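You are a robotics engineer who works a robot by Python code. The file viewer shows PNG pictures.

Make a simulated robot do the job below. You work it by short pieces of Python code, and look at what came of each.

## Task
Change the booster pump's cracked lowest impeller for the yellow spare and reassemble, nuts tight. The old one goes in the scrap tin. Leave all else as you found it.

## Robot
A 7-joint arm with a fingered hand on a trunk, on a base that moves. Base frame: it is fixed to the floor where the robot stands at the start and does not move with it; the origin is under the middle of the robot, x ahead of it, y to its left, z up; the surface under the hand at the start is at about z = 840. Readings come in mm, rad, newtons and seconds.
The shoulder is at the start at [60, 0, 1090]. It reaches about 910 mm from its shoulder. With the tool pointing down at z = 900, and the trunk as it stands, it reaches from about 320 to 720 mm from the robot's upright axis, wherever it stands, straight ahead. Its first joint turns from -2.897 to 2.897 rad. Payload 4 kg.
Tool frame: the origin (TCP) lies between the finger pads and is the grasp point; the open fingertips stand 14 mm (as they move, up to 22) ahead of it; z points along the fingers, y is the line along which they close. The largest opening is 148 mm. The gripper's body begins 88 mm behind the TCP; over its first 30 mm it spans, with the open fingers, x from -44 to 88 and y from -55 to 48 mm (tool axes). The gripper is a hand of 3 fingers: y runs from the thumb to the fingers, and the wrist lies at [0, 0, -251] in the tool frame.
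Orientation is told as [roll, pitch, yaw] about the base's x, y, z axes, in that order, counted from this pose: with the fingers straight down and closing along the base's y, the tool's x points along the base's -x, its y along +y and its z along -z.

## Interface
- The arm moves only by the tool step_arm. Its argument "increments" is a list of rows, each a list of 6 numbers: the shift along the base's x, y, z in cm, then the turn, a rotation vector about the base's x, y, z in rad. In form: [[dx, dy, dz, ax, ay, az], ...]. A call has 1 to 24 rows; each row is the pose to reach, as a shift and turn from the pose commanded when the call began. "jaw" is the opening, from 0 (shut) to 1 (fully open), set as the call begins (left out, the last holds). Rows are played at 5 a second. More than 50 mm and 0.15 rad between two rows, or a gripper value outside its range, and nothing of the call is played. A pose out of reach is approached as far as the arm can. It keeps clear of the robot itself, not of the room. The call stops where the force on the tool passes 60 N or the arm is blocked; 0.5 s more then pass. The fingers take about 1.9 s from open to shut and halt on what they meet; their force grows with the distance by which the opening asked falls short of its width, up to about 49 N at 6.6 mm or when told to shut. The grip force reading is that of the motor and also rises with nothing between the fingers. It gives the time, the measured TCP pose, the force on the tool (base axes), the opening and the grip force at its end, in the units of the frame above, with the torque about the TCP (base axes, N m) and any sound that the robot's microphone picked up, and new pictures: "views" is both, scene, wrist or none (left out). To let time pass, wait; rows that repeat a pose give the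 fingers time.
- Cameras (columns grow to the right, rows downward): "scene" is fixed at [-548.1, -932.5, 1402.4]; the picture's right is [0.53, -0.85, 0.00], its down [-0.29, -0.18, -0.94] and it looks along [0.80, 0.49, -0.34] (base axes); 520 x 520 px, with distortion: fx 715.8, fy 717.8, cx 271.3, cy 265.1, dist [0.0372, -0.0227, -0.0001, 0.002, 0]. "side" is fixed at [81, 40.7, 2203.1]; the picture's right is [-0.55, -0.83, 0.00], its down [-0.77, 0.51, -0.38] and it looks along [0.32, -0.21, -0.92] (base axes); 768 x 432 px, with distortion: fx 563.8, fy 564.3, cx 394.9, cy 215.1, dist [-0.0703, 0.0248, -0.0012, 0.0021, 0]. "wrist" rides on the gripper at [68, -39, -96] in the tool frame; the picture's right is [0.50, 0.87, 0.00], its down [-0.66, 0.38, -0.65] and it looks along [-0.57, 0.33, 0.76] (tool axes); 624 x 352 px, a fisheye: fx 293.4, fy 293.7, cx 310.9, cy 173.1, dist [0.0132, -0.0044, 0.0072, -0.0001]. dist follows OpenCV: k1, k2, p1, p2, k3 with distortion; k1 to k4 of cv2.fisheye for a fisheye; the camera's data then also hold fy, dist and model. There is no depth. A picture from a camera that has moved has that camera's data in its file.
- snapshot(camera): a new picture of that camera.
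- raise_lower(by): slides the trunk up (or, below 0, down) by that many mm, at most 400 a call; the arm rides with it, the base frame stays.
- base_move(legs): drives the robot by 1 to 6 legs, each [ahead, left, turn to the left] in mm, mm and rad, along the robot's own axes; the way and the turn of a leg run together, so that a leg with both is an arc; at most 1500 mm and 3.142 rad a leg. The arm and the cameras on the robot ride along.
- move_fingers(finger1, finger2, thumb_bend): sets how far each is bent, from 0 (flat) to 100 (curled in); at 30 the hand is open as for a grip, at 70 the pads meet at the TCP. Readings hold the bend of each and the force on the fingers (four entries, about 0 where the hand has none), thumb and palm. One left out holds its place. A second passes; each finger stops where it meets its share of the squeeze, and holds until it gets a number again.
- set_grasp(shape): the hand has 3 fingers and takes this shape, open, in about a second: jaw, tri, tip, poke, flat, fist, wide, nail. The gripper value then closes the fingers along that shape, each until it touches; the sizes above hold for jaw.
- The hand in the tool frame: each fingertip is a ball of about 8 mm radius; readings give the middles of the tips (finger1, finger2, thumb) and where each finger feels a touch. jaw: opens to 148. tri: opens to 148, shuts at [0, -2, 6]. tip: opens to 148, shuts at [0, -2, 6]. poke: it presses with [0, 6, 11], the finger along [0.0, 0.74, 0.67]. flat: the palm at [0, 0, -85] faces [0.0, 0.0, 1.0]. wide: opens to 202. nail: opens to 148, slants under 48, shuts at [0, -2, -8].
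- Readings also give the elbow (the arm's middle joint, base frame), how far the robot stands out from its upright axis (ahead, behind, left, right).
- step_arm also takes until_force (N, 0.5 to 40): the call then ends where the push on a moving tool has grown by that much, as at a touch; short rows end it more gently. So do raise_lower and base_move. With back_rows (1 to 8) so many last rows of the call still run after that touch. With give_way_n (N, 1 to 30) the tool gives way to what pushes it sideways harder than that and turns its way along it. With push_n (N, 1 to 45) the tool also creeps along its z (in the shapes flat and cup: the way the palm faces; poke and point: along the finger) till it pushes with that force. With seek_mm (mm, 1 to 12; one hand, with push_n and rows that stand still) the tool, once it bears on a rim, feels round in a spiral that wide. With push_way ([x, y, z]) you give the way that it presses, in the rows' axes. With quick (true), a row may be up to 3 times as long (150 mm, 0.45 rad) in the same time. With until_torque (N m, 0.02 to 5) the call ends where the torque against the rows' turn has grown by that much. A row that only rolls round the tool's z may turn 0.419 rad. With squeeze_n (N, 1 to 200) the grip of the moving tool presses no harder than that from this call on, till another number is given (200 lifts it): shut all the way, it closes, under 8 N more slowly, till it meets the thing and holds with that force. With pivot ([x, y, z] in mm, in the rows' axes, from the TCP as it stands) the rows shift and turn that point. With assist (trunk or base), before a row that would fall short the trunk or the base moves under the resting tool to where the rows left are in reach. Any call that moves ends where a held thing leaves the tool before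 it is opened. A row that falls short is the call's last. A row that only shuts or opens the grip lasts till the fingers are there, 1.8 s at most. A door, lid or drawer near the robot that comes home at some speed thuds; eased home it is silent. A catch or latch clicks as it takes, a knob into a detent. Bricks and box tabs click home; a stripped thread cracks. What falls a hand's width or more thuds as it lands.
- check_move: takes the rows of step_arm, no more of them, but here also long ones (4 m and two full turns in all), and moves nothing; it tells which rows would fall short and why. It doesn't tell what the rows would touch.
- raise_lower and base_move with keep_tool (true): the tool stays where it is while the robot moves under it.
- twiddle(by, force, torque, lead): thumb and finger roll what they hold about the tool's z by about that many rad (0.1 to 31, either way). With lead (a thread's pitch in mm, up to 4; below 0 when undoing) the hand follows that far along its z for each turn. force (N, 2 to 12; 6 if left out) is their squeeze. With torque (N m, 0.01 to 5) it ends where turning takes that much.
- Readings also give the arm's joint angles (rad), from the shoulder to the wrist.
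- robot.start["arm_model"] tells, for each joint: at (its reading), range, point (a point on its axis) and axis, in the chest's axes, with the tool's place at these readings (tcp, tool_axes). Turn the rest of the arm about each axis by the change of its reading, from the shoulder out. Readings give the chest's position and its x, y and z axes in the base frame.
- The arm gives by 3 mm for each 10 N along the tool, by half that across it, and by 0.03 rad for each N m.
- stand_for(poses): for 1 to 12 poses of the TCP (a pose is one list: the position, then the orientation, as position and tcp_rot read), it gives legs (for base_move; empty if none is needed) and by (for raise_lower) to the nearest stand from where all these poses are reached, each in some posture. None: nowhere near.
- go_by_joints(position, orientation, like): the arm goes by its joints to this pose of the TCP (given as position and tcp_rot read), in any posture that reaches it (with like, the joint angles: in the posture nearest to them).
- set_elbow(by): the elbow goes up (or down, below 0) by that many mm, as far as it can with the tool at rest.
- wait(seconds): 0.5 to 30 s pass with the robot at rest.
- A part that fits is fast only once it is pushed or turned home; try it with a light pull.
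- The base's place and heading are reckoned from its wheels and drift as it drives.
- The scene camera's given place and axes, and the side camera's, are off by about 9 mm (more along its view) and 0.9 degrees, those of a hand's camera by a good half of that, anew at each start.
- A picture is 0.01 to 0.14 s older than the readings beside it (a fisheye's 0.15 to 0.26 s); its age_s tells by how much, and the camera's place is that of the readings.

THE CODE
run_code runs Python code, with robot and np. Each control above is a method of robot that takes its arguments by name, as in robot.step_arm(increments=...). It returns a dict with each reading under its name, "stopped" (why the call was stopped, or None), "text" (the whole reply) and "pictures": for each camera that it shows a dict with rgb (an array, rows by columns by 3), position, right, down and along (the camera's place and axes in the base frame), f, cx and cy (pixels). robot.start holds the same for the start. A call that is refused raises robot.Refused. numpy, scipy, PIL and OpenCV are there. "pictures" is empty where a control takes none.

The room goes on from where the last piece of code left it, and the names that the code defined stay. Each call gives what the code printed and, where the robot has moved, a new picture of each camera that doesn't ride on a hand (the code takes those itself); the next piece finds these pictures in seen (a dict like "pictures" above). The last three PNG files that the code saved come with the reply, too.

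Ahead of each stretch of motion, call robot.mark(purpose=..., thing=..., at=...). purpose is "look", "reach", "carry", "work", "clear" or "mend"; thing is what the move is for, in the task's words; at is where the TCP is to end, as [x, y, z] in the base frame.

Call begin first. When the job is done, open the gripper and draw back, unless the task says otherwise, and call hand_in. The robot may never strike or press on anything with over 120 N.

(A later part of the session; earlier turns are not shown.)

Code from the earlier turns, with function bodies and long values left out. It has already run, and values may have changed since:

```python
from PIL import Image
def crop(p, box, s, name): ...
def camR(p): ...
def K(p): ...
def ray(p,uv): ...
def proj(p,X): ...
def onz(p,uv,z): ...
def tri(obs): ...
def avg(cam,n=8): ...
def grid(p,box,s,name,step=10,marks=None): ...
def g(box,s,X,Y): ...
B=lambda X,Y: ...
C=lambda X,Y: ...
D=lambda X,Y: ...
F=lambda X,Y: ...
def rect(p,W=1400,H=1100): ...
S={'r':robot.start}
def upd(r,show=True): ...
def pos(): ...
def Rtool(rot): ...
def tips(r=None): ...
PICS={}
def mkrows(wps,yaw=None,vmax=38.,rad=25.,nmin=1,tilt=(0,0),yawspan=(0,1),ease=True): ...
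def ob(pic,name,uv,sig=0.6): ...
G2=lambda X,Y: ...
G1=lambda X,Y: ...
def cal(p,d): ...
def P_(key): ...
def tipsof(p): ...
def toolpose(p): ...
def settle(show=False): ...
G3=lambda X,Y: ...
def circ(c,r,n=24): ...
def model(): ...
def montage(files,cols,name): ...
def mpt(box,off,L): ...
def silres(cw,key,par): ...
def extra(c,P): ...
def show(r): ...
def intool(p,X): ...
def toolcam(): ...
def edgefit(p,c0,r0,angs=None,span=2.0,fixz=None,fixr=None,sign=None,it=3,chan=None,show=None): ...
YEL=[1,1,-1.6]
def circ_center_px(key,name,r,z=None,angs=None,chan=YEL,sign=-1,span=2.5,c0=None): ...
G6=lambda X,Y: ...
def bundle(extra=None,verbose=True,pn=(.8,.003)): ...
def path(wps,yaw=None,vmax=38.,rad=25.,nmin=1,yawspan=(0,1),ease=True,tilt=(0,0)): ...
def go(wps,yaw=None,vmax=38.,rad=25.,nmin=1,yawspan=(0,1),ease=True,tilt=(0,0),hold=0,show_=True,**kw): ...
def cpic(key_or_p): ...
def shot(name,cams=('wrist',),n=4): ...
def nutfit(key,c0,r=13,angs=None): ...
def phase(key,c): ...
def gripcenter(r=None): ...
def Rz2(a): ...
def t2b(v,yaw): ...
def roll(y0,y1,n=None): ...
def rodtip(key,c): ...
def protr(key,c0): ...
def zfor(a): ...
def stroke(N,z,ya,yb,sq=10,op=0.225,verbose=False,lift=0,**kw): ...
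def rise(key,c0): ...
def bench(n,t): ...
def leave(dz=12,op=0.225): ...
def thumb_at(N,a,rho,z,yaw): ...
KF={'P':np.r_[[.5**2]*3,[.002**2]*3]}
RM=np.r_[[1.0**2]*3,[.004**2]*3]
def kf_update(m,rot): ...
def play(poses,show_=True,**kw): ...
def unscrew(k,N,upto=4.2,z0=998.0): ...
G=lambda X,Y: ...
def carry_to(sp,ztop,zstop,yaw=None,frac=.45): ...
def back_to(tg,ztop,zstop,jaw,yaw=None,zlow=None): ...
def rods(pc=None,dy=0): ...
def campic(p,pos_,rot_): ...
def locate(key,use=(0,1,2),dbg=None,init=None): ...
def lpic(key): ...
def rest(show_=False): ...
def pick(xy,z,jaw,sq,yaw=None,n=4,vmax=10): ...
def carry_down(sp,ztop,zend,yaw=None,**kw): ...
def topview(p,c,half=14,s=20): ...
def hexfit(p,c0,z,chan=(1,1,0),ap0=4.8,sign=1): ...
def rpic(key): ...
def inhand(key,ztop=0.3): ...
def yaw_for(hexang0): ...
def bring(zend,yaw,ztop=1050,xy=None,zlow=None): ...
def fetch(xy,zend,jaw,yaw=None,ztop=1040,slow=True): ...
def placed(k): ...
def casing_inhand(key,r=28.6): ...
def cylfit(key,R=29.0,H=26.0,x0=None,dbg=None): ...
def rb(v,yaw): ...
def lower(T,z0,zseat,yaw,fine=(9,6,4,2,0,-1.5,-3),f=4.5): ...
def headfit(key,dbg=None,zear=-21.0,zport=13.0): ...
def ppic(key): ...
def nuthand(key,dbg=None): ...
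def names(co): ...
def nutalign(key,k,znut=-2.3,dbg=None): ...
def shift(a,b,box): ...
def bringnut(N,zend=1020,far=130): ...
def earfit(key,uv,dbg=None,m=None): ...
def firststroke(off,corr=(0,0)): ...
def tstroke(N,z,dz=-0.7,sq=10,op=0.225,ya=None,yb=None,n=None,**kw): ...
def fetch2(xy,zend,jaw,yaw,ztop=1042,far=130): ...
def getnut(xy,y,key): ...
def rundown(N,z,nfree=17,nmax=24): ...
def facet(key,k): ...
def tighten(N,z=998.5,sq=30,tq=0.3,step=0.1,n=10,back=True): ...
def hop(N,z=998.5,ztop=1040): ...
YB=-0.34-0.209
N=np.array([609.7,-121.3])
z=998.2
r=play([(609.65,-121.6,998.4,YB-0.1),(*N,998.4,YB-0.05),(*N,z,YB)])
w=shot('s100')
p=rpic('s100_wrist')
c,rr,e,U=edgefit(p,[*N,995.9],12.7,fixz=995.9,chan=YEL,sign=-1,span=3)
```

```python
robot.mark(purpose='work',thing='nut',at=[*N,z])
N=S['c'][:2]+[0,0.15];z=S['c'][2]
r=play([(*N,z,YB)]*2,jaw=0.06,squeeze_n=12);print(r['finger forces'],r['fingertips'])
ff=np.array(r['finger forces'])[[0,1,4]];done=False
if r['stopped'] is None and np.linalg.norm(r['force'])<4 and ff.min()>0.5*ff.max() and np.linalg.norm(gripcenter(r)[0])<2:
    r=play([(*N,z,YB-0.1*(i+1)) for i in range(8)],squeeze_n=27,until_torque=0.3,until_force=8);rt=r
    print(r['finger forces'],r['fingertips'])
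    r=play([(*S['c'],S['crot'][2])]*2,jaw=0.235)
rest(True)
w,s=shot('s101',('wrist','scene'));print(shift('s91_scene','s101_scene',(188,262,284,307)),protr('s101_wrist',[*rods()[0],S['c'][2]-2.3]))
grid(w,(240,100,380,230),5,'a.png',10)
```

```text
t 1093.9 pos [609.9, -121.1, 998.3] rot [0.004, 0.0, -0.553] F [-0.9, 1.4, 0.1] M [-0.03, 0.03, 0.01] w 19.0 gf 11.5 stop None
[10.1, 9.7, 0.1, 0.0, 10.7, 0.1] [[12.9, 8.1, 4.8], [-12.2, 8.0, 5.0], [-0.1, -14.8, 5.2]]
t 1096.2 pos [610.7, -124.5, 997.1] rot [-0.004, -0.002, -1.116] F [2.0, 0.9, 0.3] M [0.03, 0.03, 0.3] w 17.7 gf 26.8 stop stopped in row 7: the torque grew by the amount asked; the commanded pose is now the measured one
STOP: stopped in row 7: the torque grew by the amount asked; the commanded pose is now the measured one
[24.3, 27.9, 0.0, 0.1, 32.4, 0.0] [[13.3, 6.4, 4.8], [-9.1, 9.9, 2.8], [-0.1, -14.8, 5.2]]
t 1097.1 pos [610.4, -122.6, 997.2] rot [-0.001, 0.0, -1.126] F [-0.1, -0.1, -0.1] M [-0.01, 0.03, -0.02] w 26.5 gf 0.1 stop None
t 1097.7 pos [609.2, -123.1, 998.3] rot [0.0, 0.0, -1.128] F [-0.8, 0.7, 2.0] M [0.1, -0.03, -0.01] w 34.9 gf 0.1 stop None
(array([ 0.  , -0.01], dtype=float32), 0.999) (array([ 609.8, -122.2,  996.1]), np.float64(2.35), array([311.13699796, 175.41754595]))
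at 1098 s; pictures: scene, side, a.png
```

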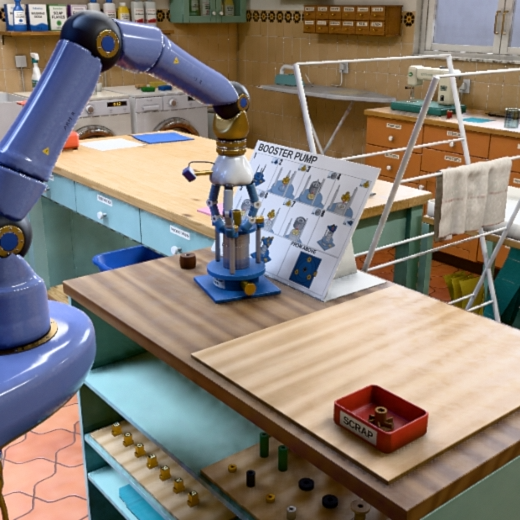

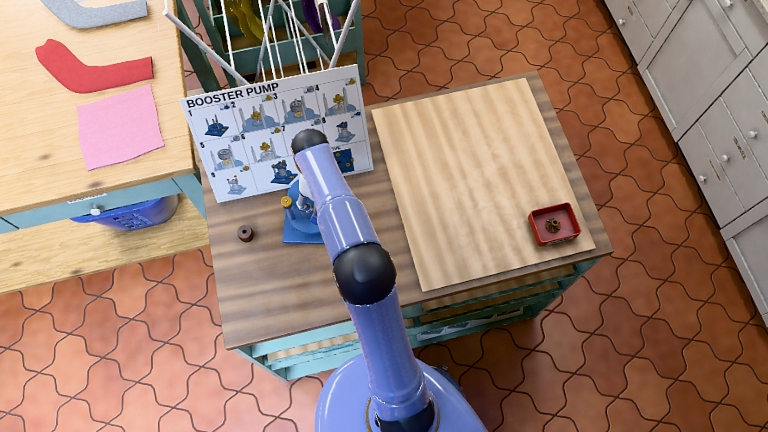

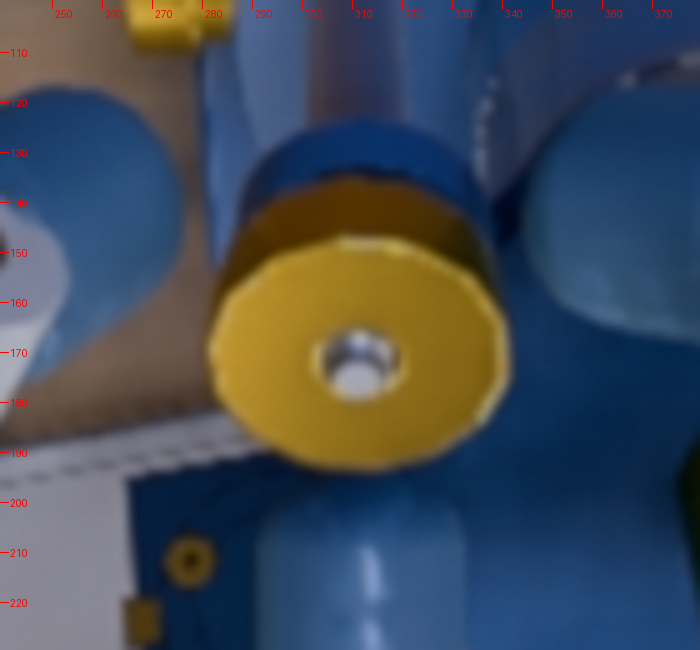

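```python
c=S['c'].copy();end=[480,-240,1090]
robot.mark(purpose='clear',thing='booster pump',at=end)
r=play([(*c[:2],c[2]+d,S['crot'][2]) for d in (6,18,36)]+[(c[0]-4,c[1]-3,c[2]+56,S['crot'][2])])
r=go([[c[0]-30,c[1]-25,1085],end],yaw=-0.3,vmax=30,jaw=1.0)
rest(True)
w,s,d=shot('s102',('wrist','scene','side'))
grid(PICS['s0_scene'],(170,130,400,330),3.5,'a.png',20);grid(s,(170,130,400,330),3.5,'b.png',20);montage(['a.png','b.png'],2,'m.png')
grid(PICS['s0_side'],(170,60,400,270),3.5,'a.png',20);grid(d,(170,60,400,270),3.5,'b.png',20);montage(['a.png','b.png'],2,'m2.png')
grid(s,(320,370,440,470),6,'a.png',20);grid(d,(515,190,595,260),8,'b.png',20);montage(['a.png','b.png'],2,'m3.png')
```

```text
t 1099.0 pos [606.3, -125.2, 1052.8] rot [-0.001, -0.002, -1.128] F [0.2, 0.3, -0.5] M [0.01, 0.02, 0.01] w 34.9 gf 0.1 stop None
t 1101.0 pos [479.0, -238.6, 1089.9] rot [0.007, -0.002, -0.301] F [-0.3, -0.6, 0.1] M [0.03, 0.03, -0.01] w 146.6 gf 0.0 stop None
t 1101.5 pos [479.0, -238.6, 1089.7] rot [0.006, -0.003, -0.303] F [0.1, 0.6, -0.9] M [-0.01, 0.01, 0.01] w 146.6 gf 0.0 stop None
at 1102 s; pictures: scene, side, m.png, m2.png, m3.png
```

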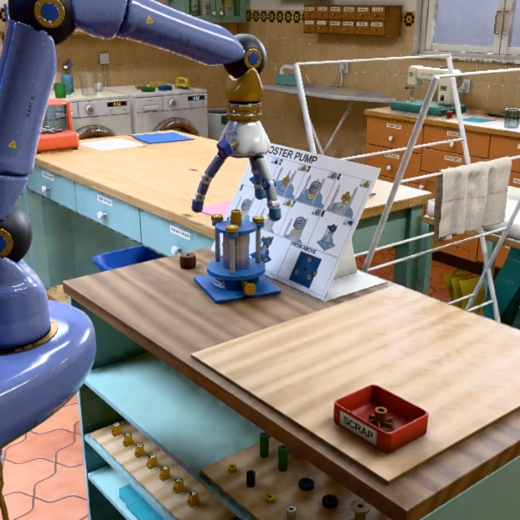

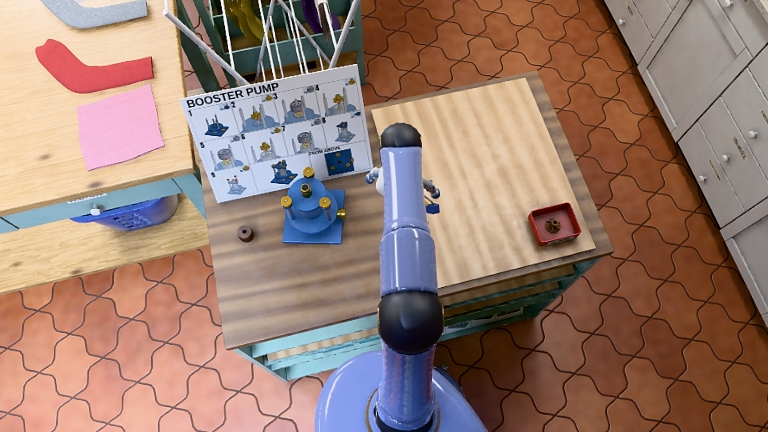

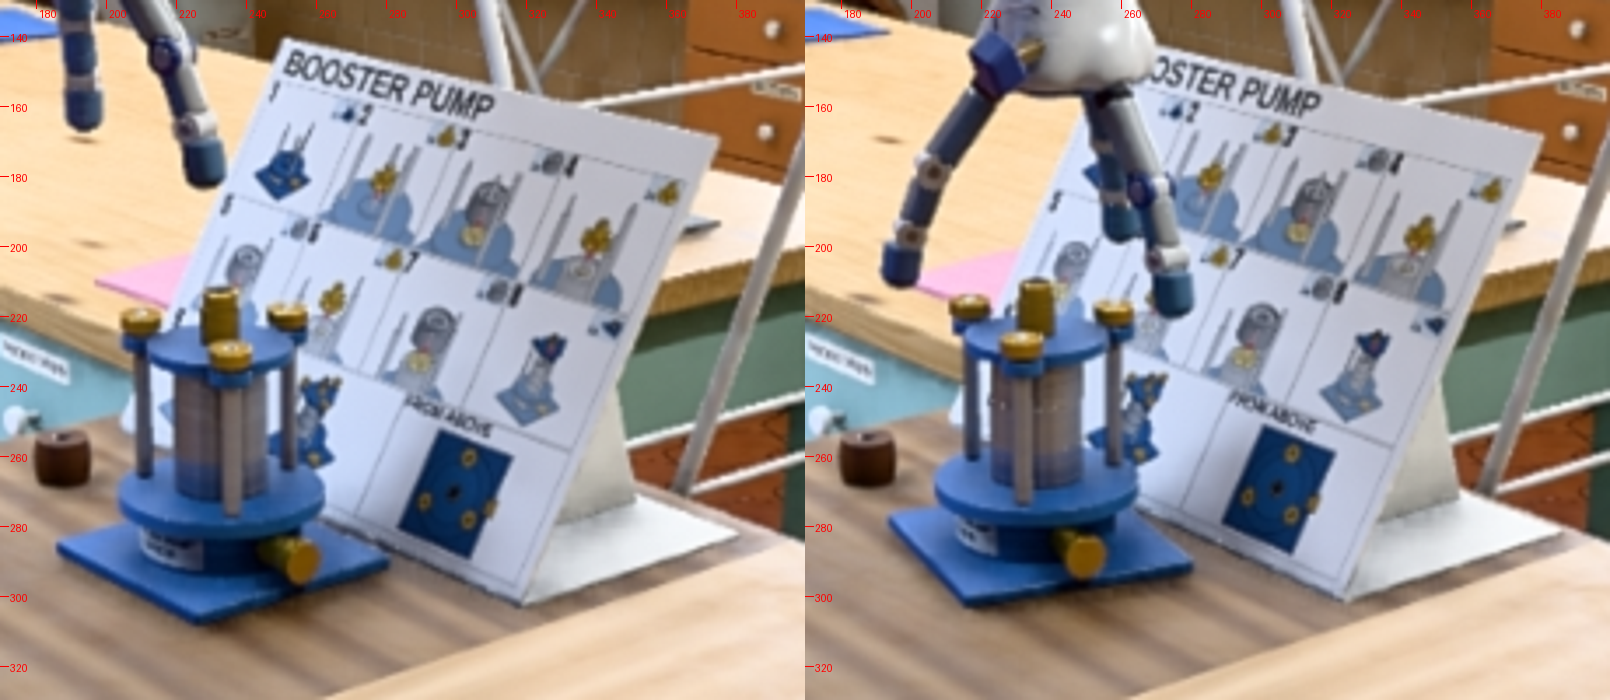

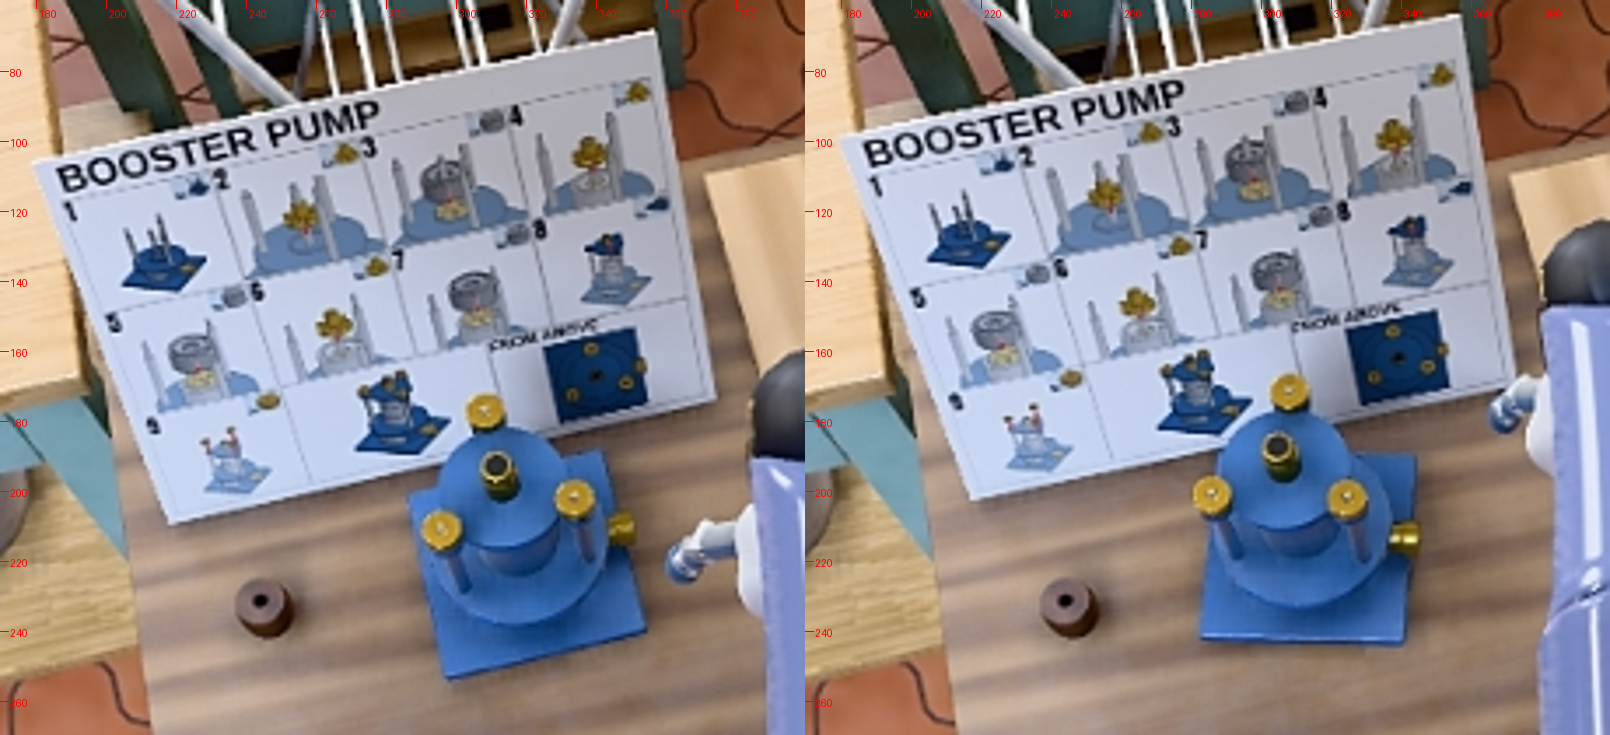

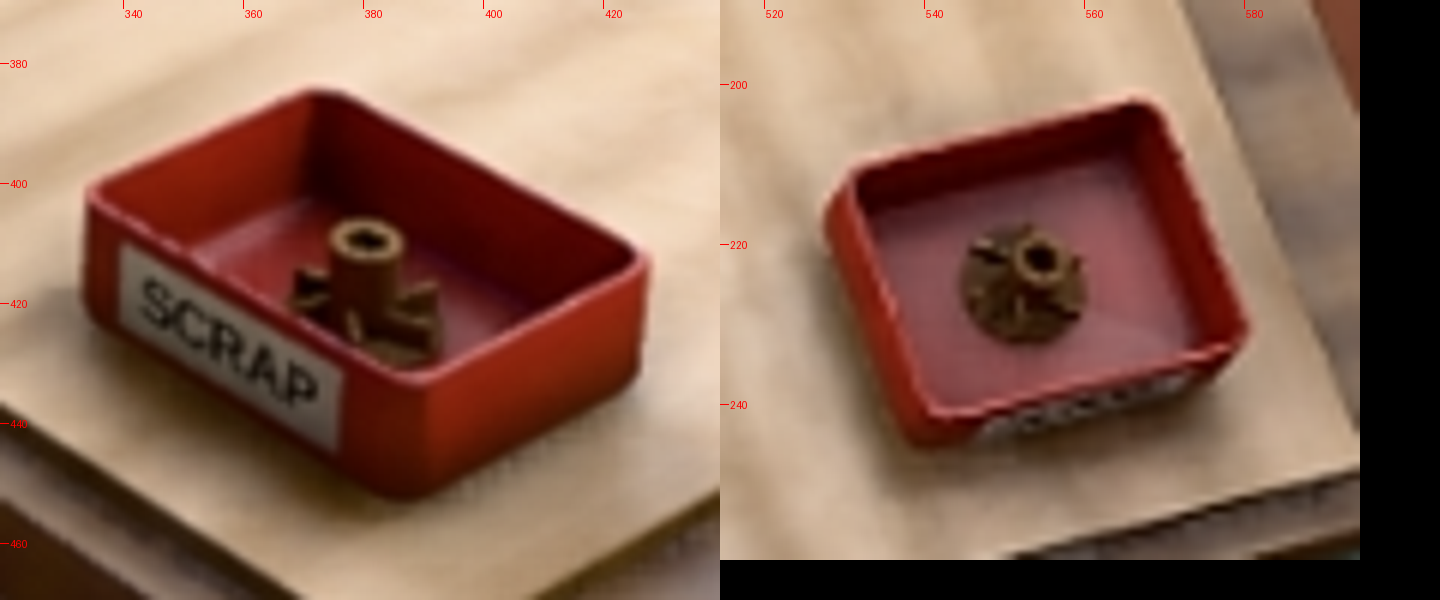

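```python
p=PICS['s102_side']
def px(x,y,right): return [170+(x-(805 if right else 0))/3.5-.5,60+y/3.5-.5]
def P3(pts,z,right): return onz(p,np.array([px(x,y,right) for x,y in pts]),z)[:,:2]
n0=P3([(574,496),(441,528),(485,411)],996,False);n1=P3([(1347,497),(1211,494),(1289,390)],996,True)
a=lambda n:np.degrees(np.arctan2(*(n-n.mean(0)).T[::-1]))
print('pump shift',np.round(n1.mean(0)-n0.mean(0),1),'turn',np.round((a(n1)-a(n0)).mean(),1))
c0=P3([(169,523),(716,400)],842,False);c1=P3([(972,499),(1517,384)],842,True)
print('card shift',np.round(c1-c0,1))
print('tin',shift('s0_side','s102_side',(522,196,586,250)),'bush',shift('s0_side','s102_side',(232,220,260,248)))
print('card steady',shift('s91_scene','s102_scene',(290,240,390,300)))
A=PICS['s0_side']['rgb'].astype(float);B=p['rgb'].astype(float);B=B*A.mean()/B.mean()
Image.fromarray(np.clip(abs(A-B)*3,0,255).astype(np.uint8)).resize((1152,648)).save('d.png')
```

```text
pump shift [20.1  6. ] turn -16.2
card shift [[18.7 -7.7]
 [13.3 -4.9]]
tin (array([-0.46, -0.8 ], dtype=float32), 0.911) bush (array([0.03, 0.02], dtype=float32), 0.997)
card steady (array([-0.07,  0.04], dtype=float32), 0.99)
at 1102 s; pictures: d.png
```

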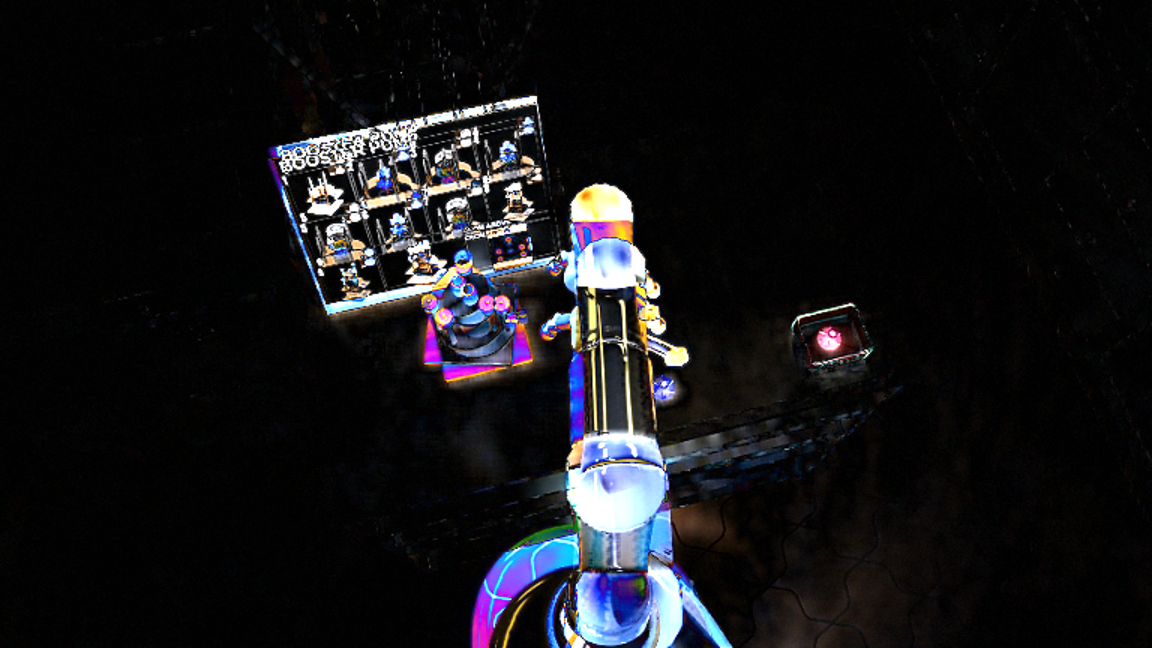

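Request:
hand_in()

```text
Handed in.
```

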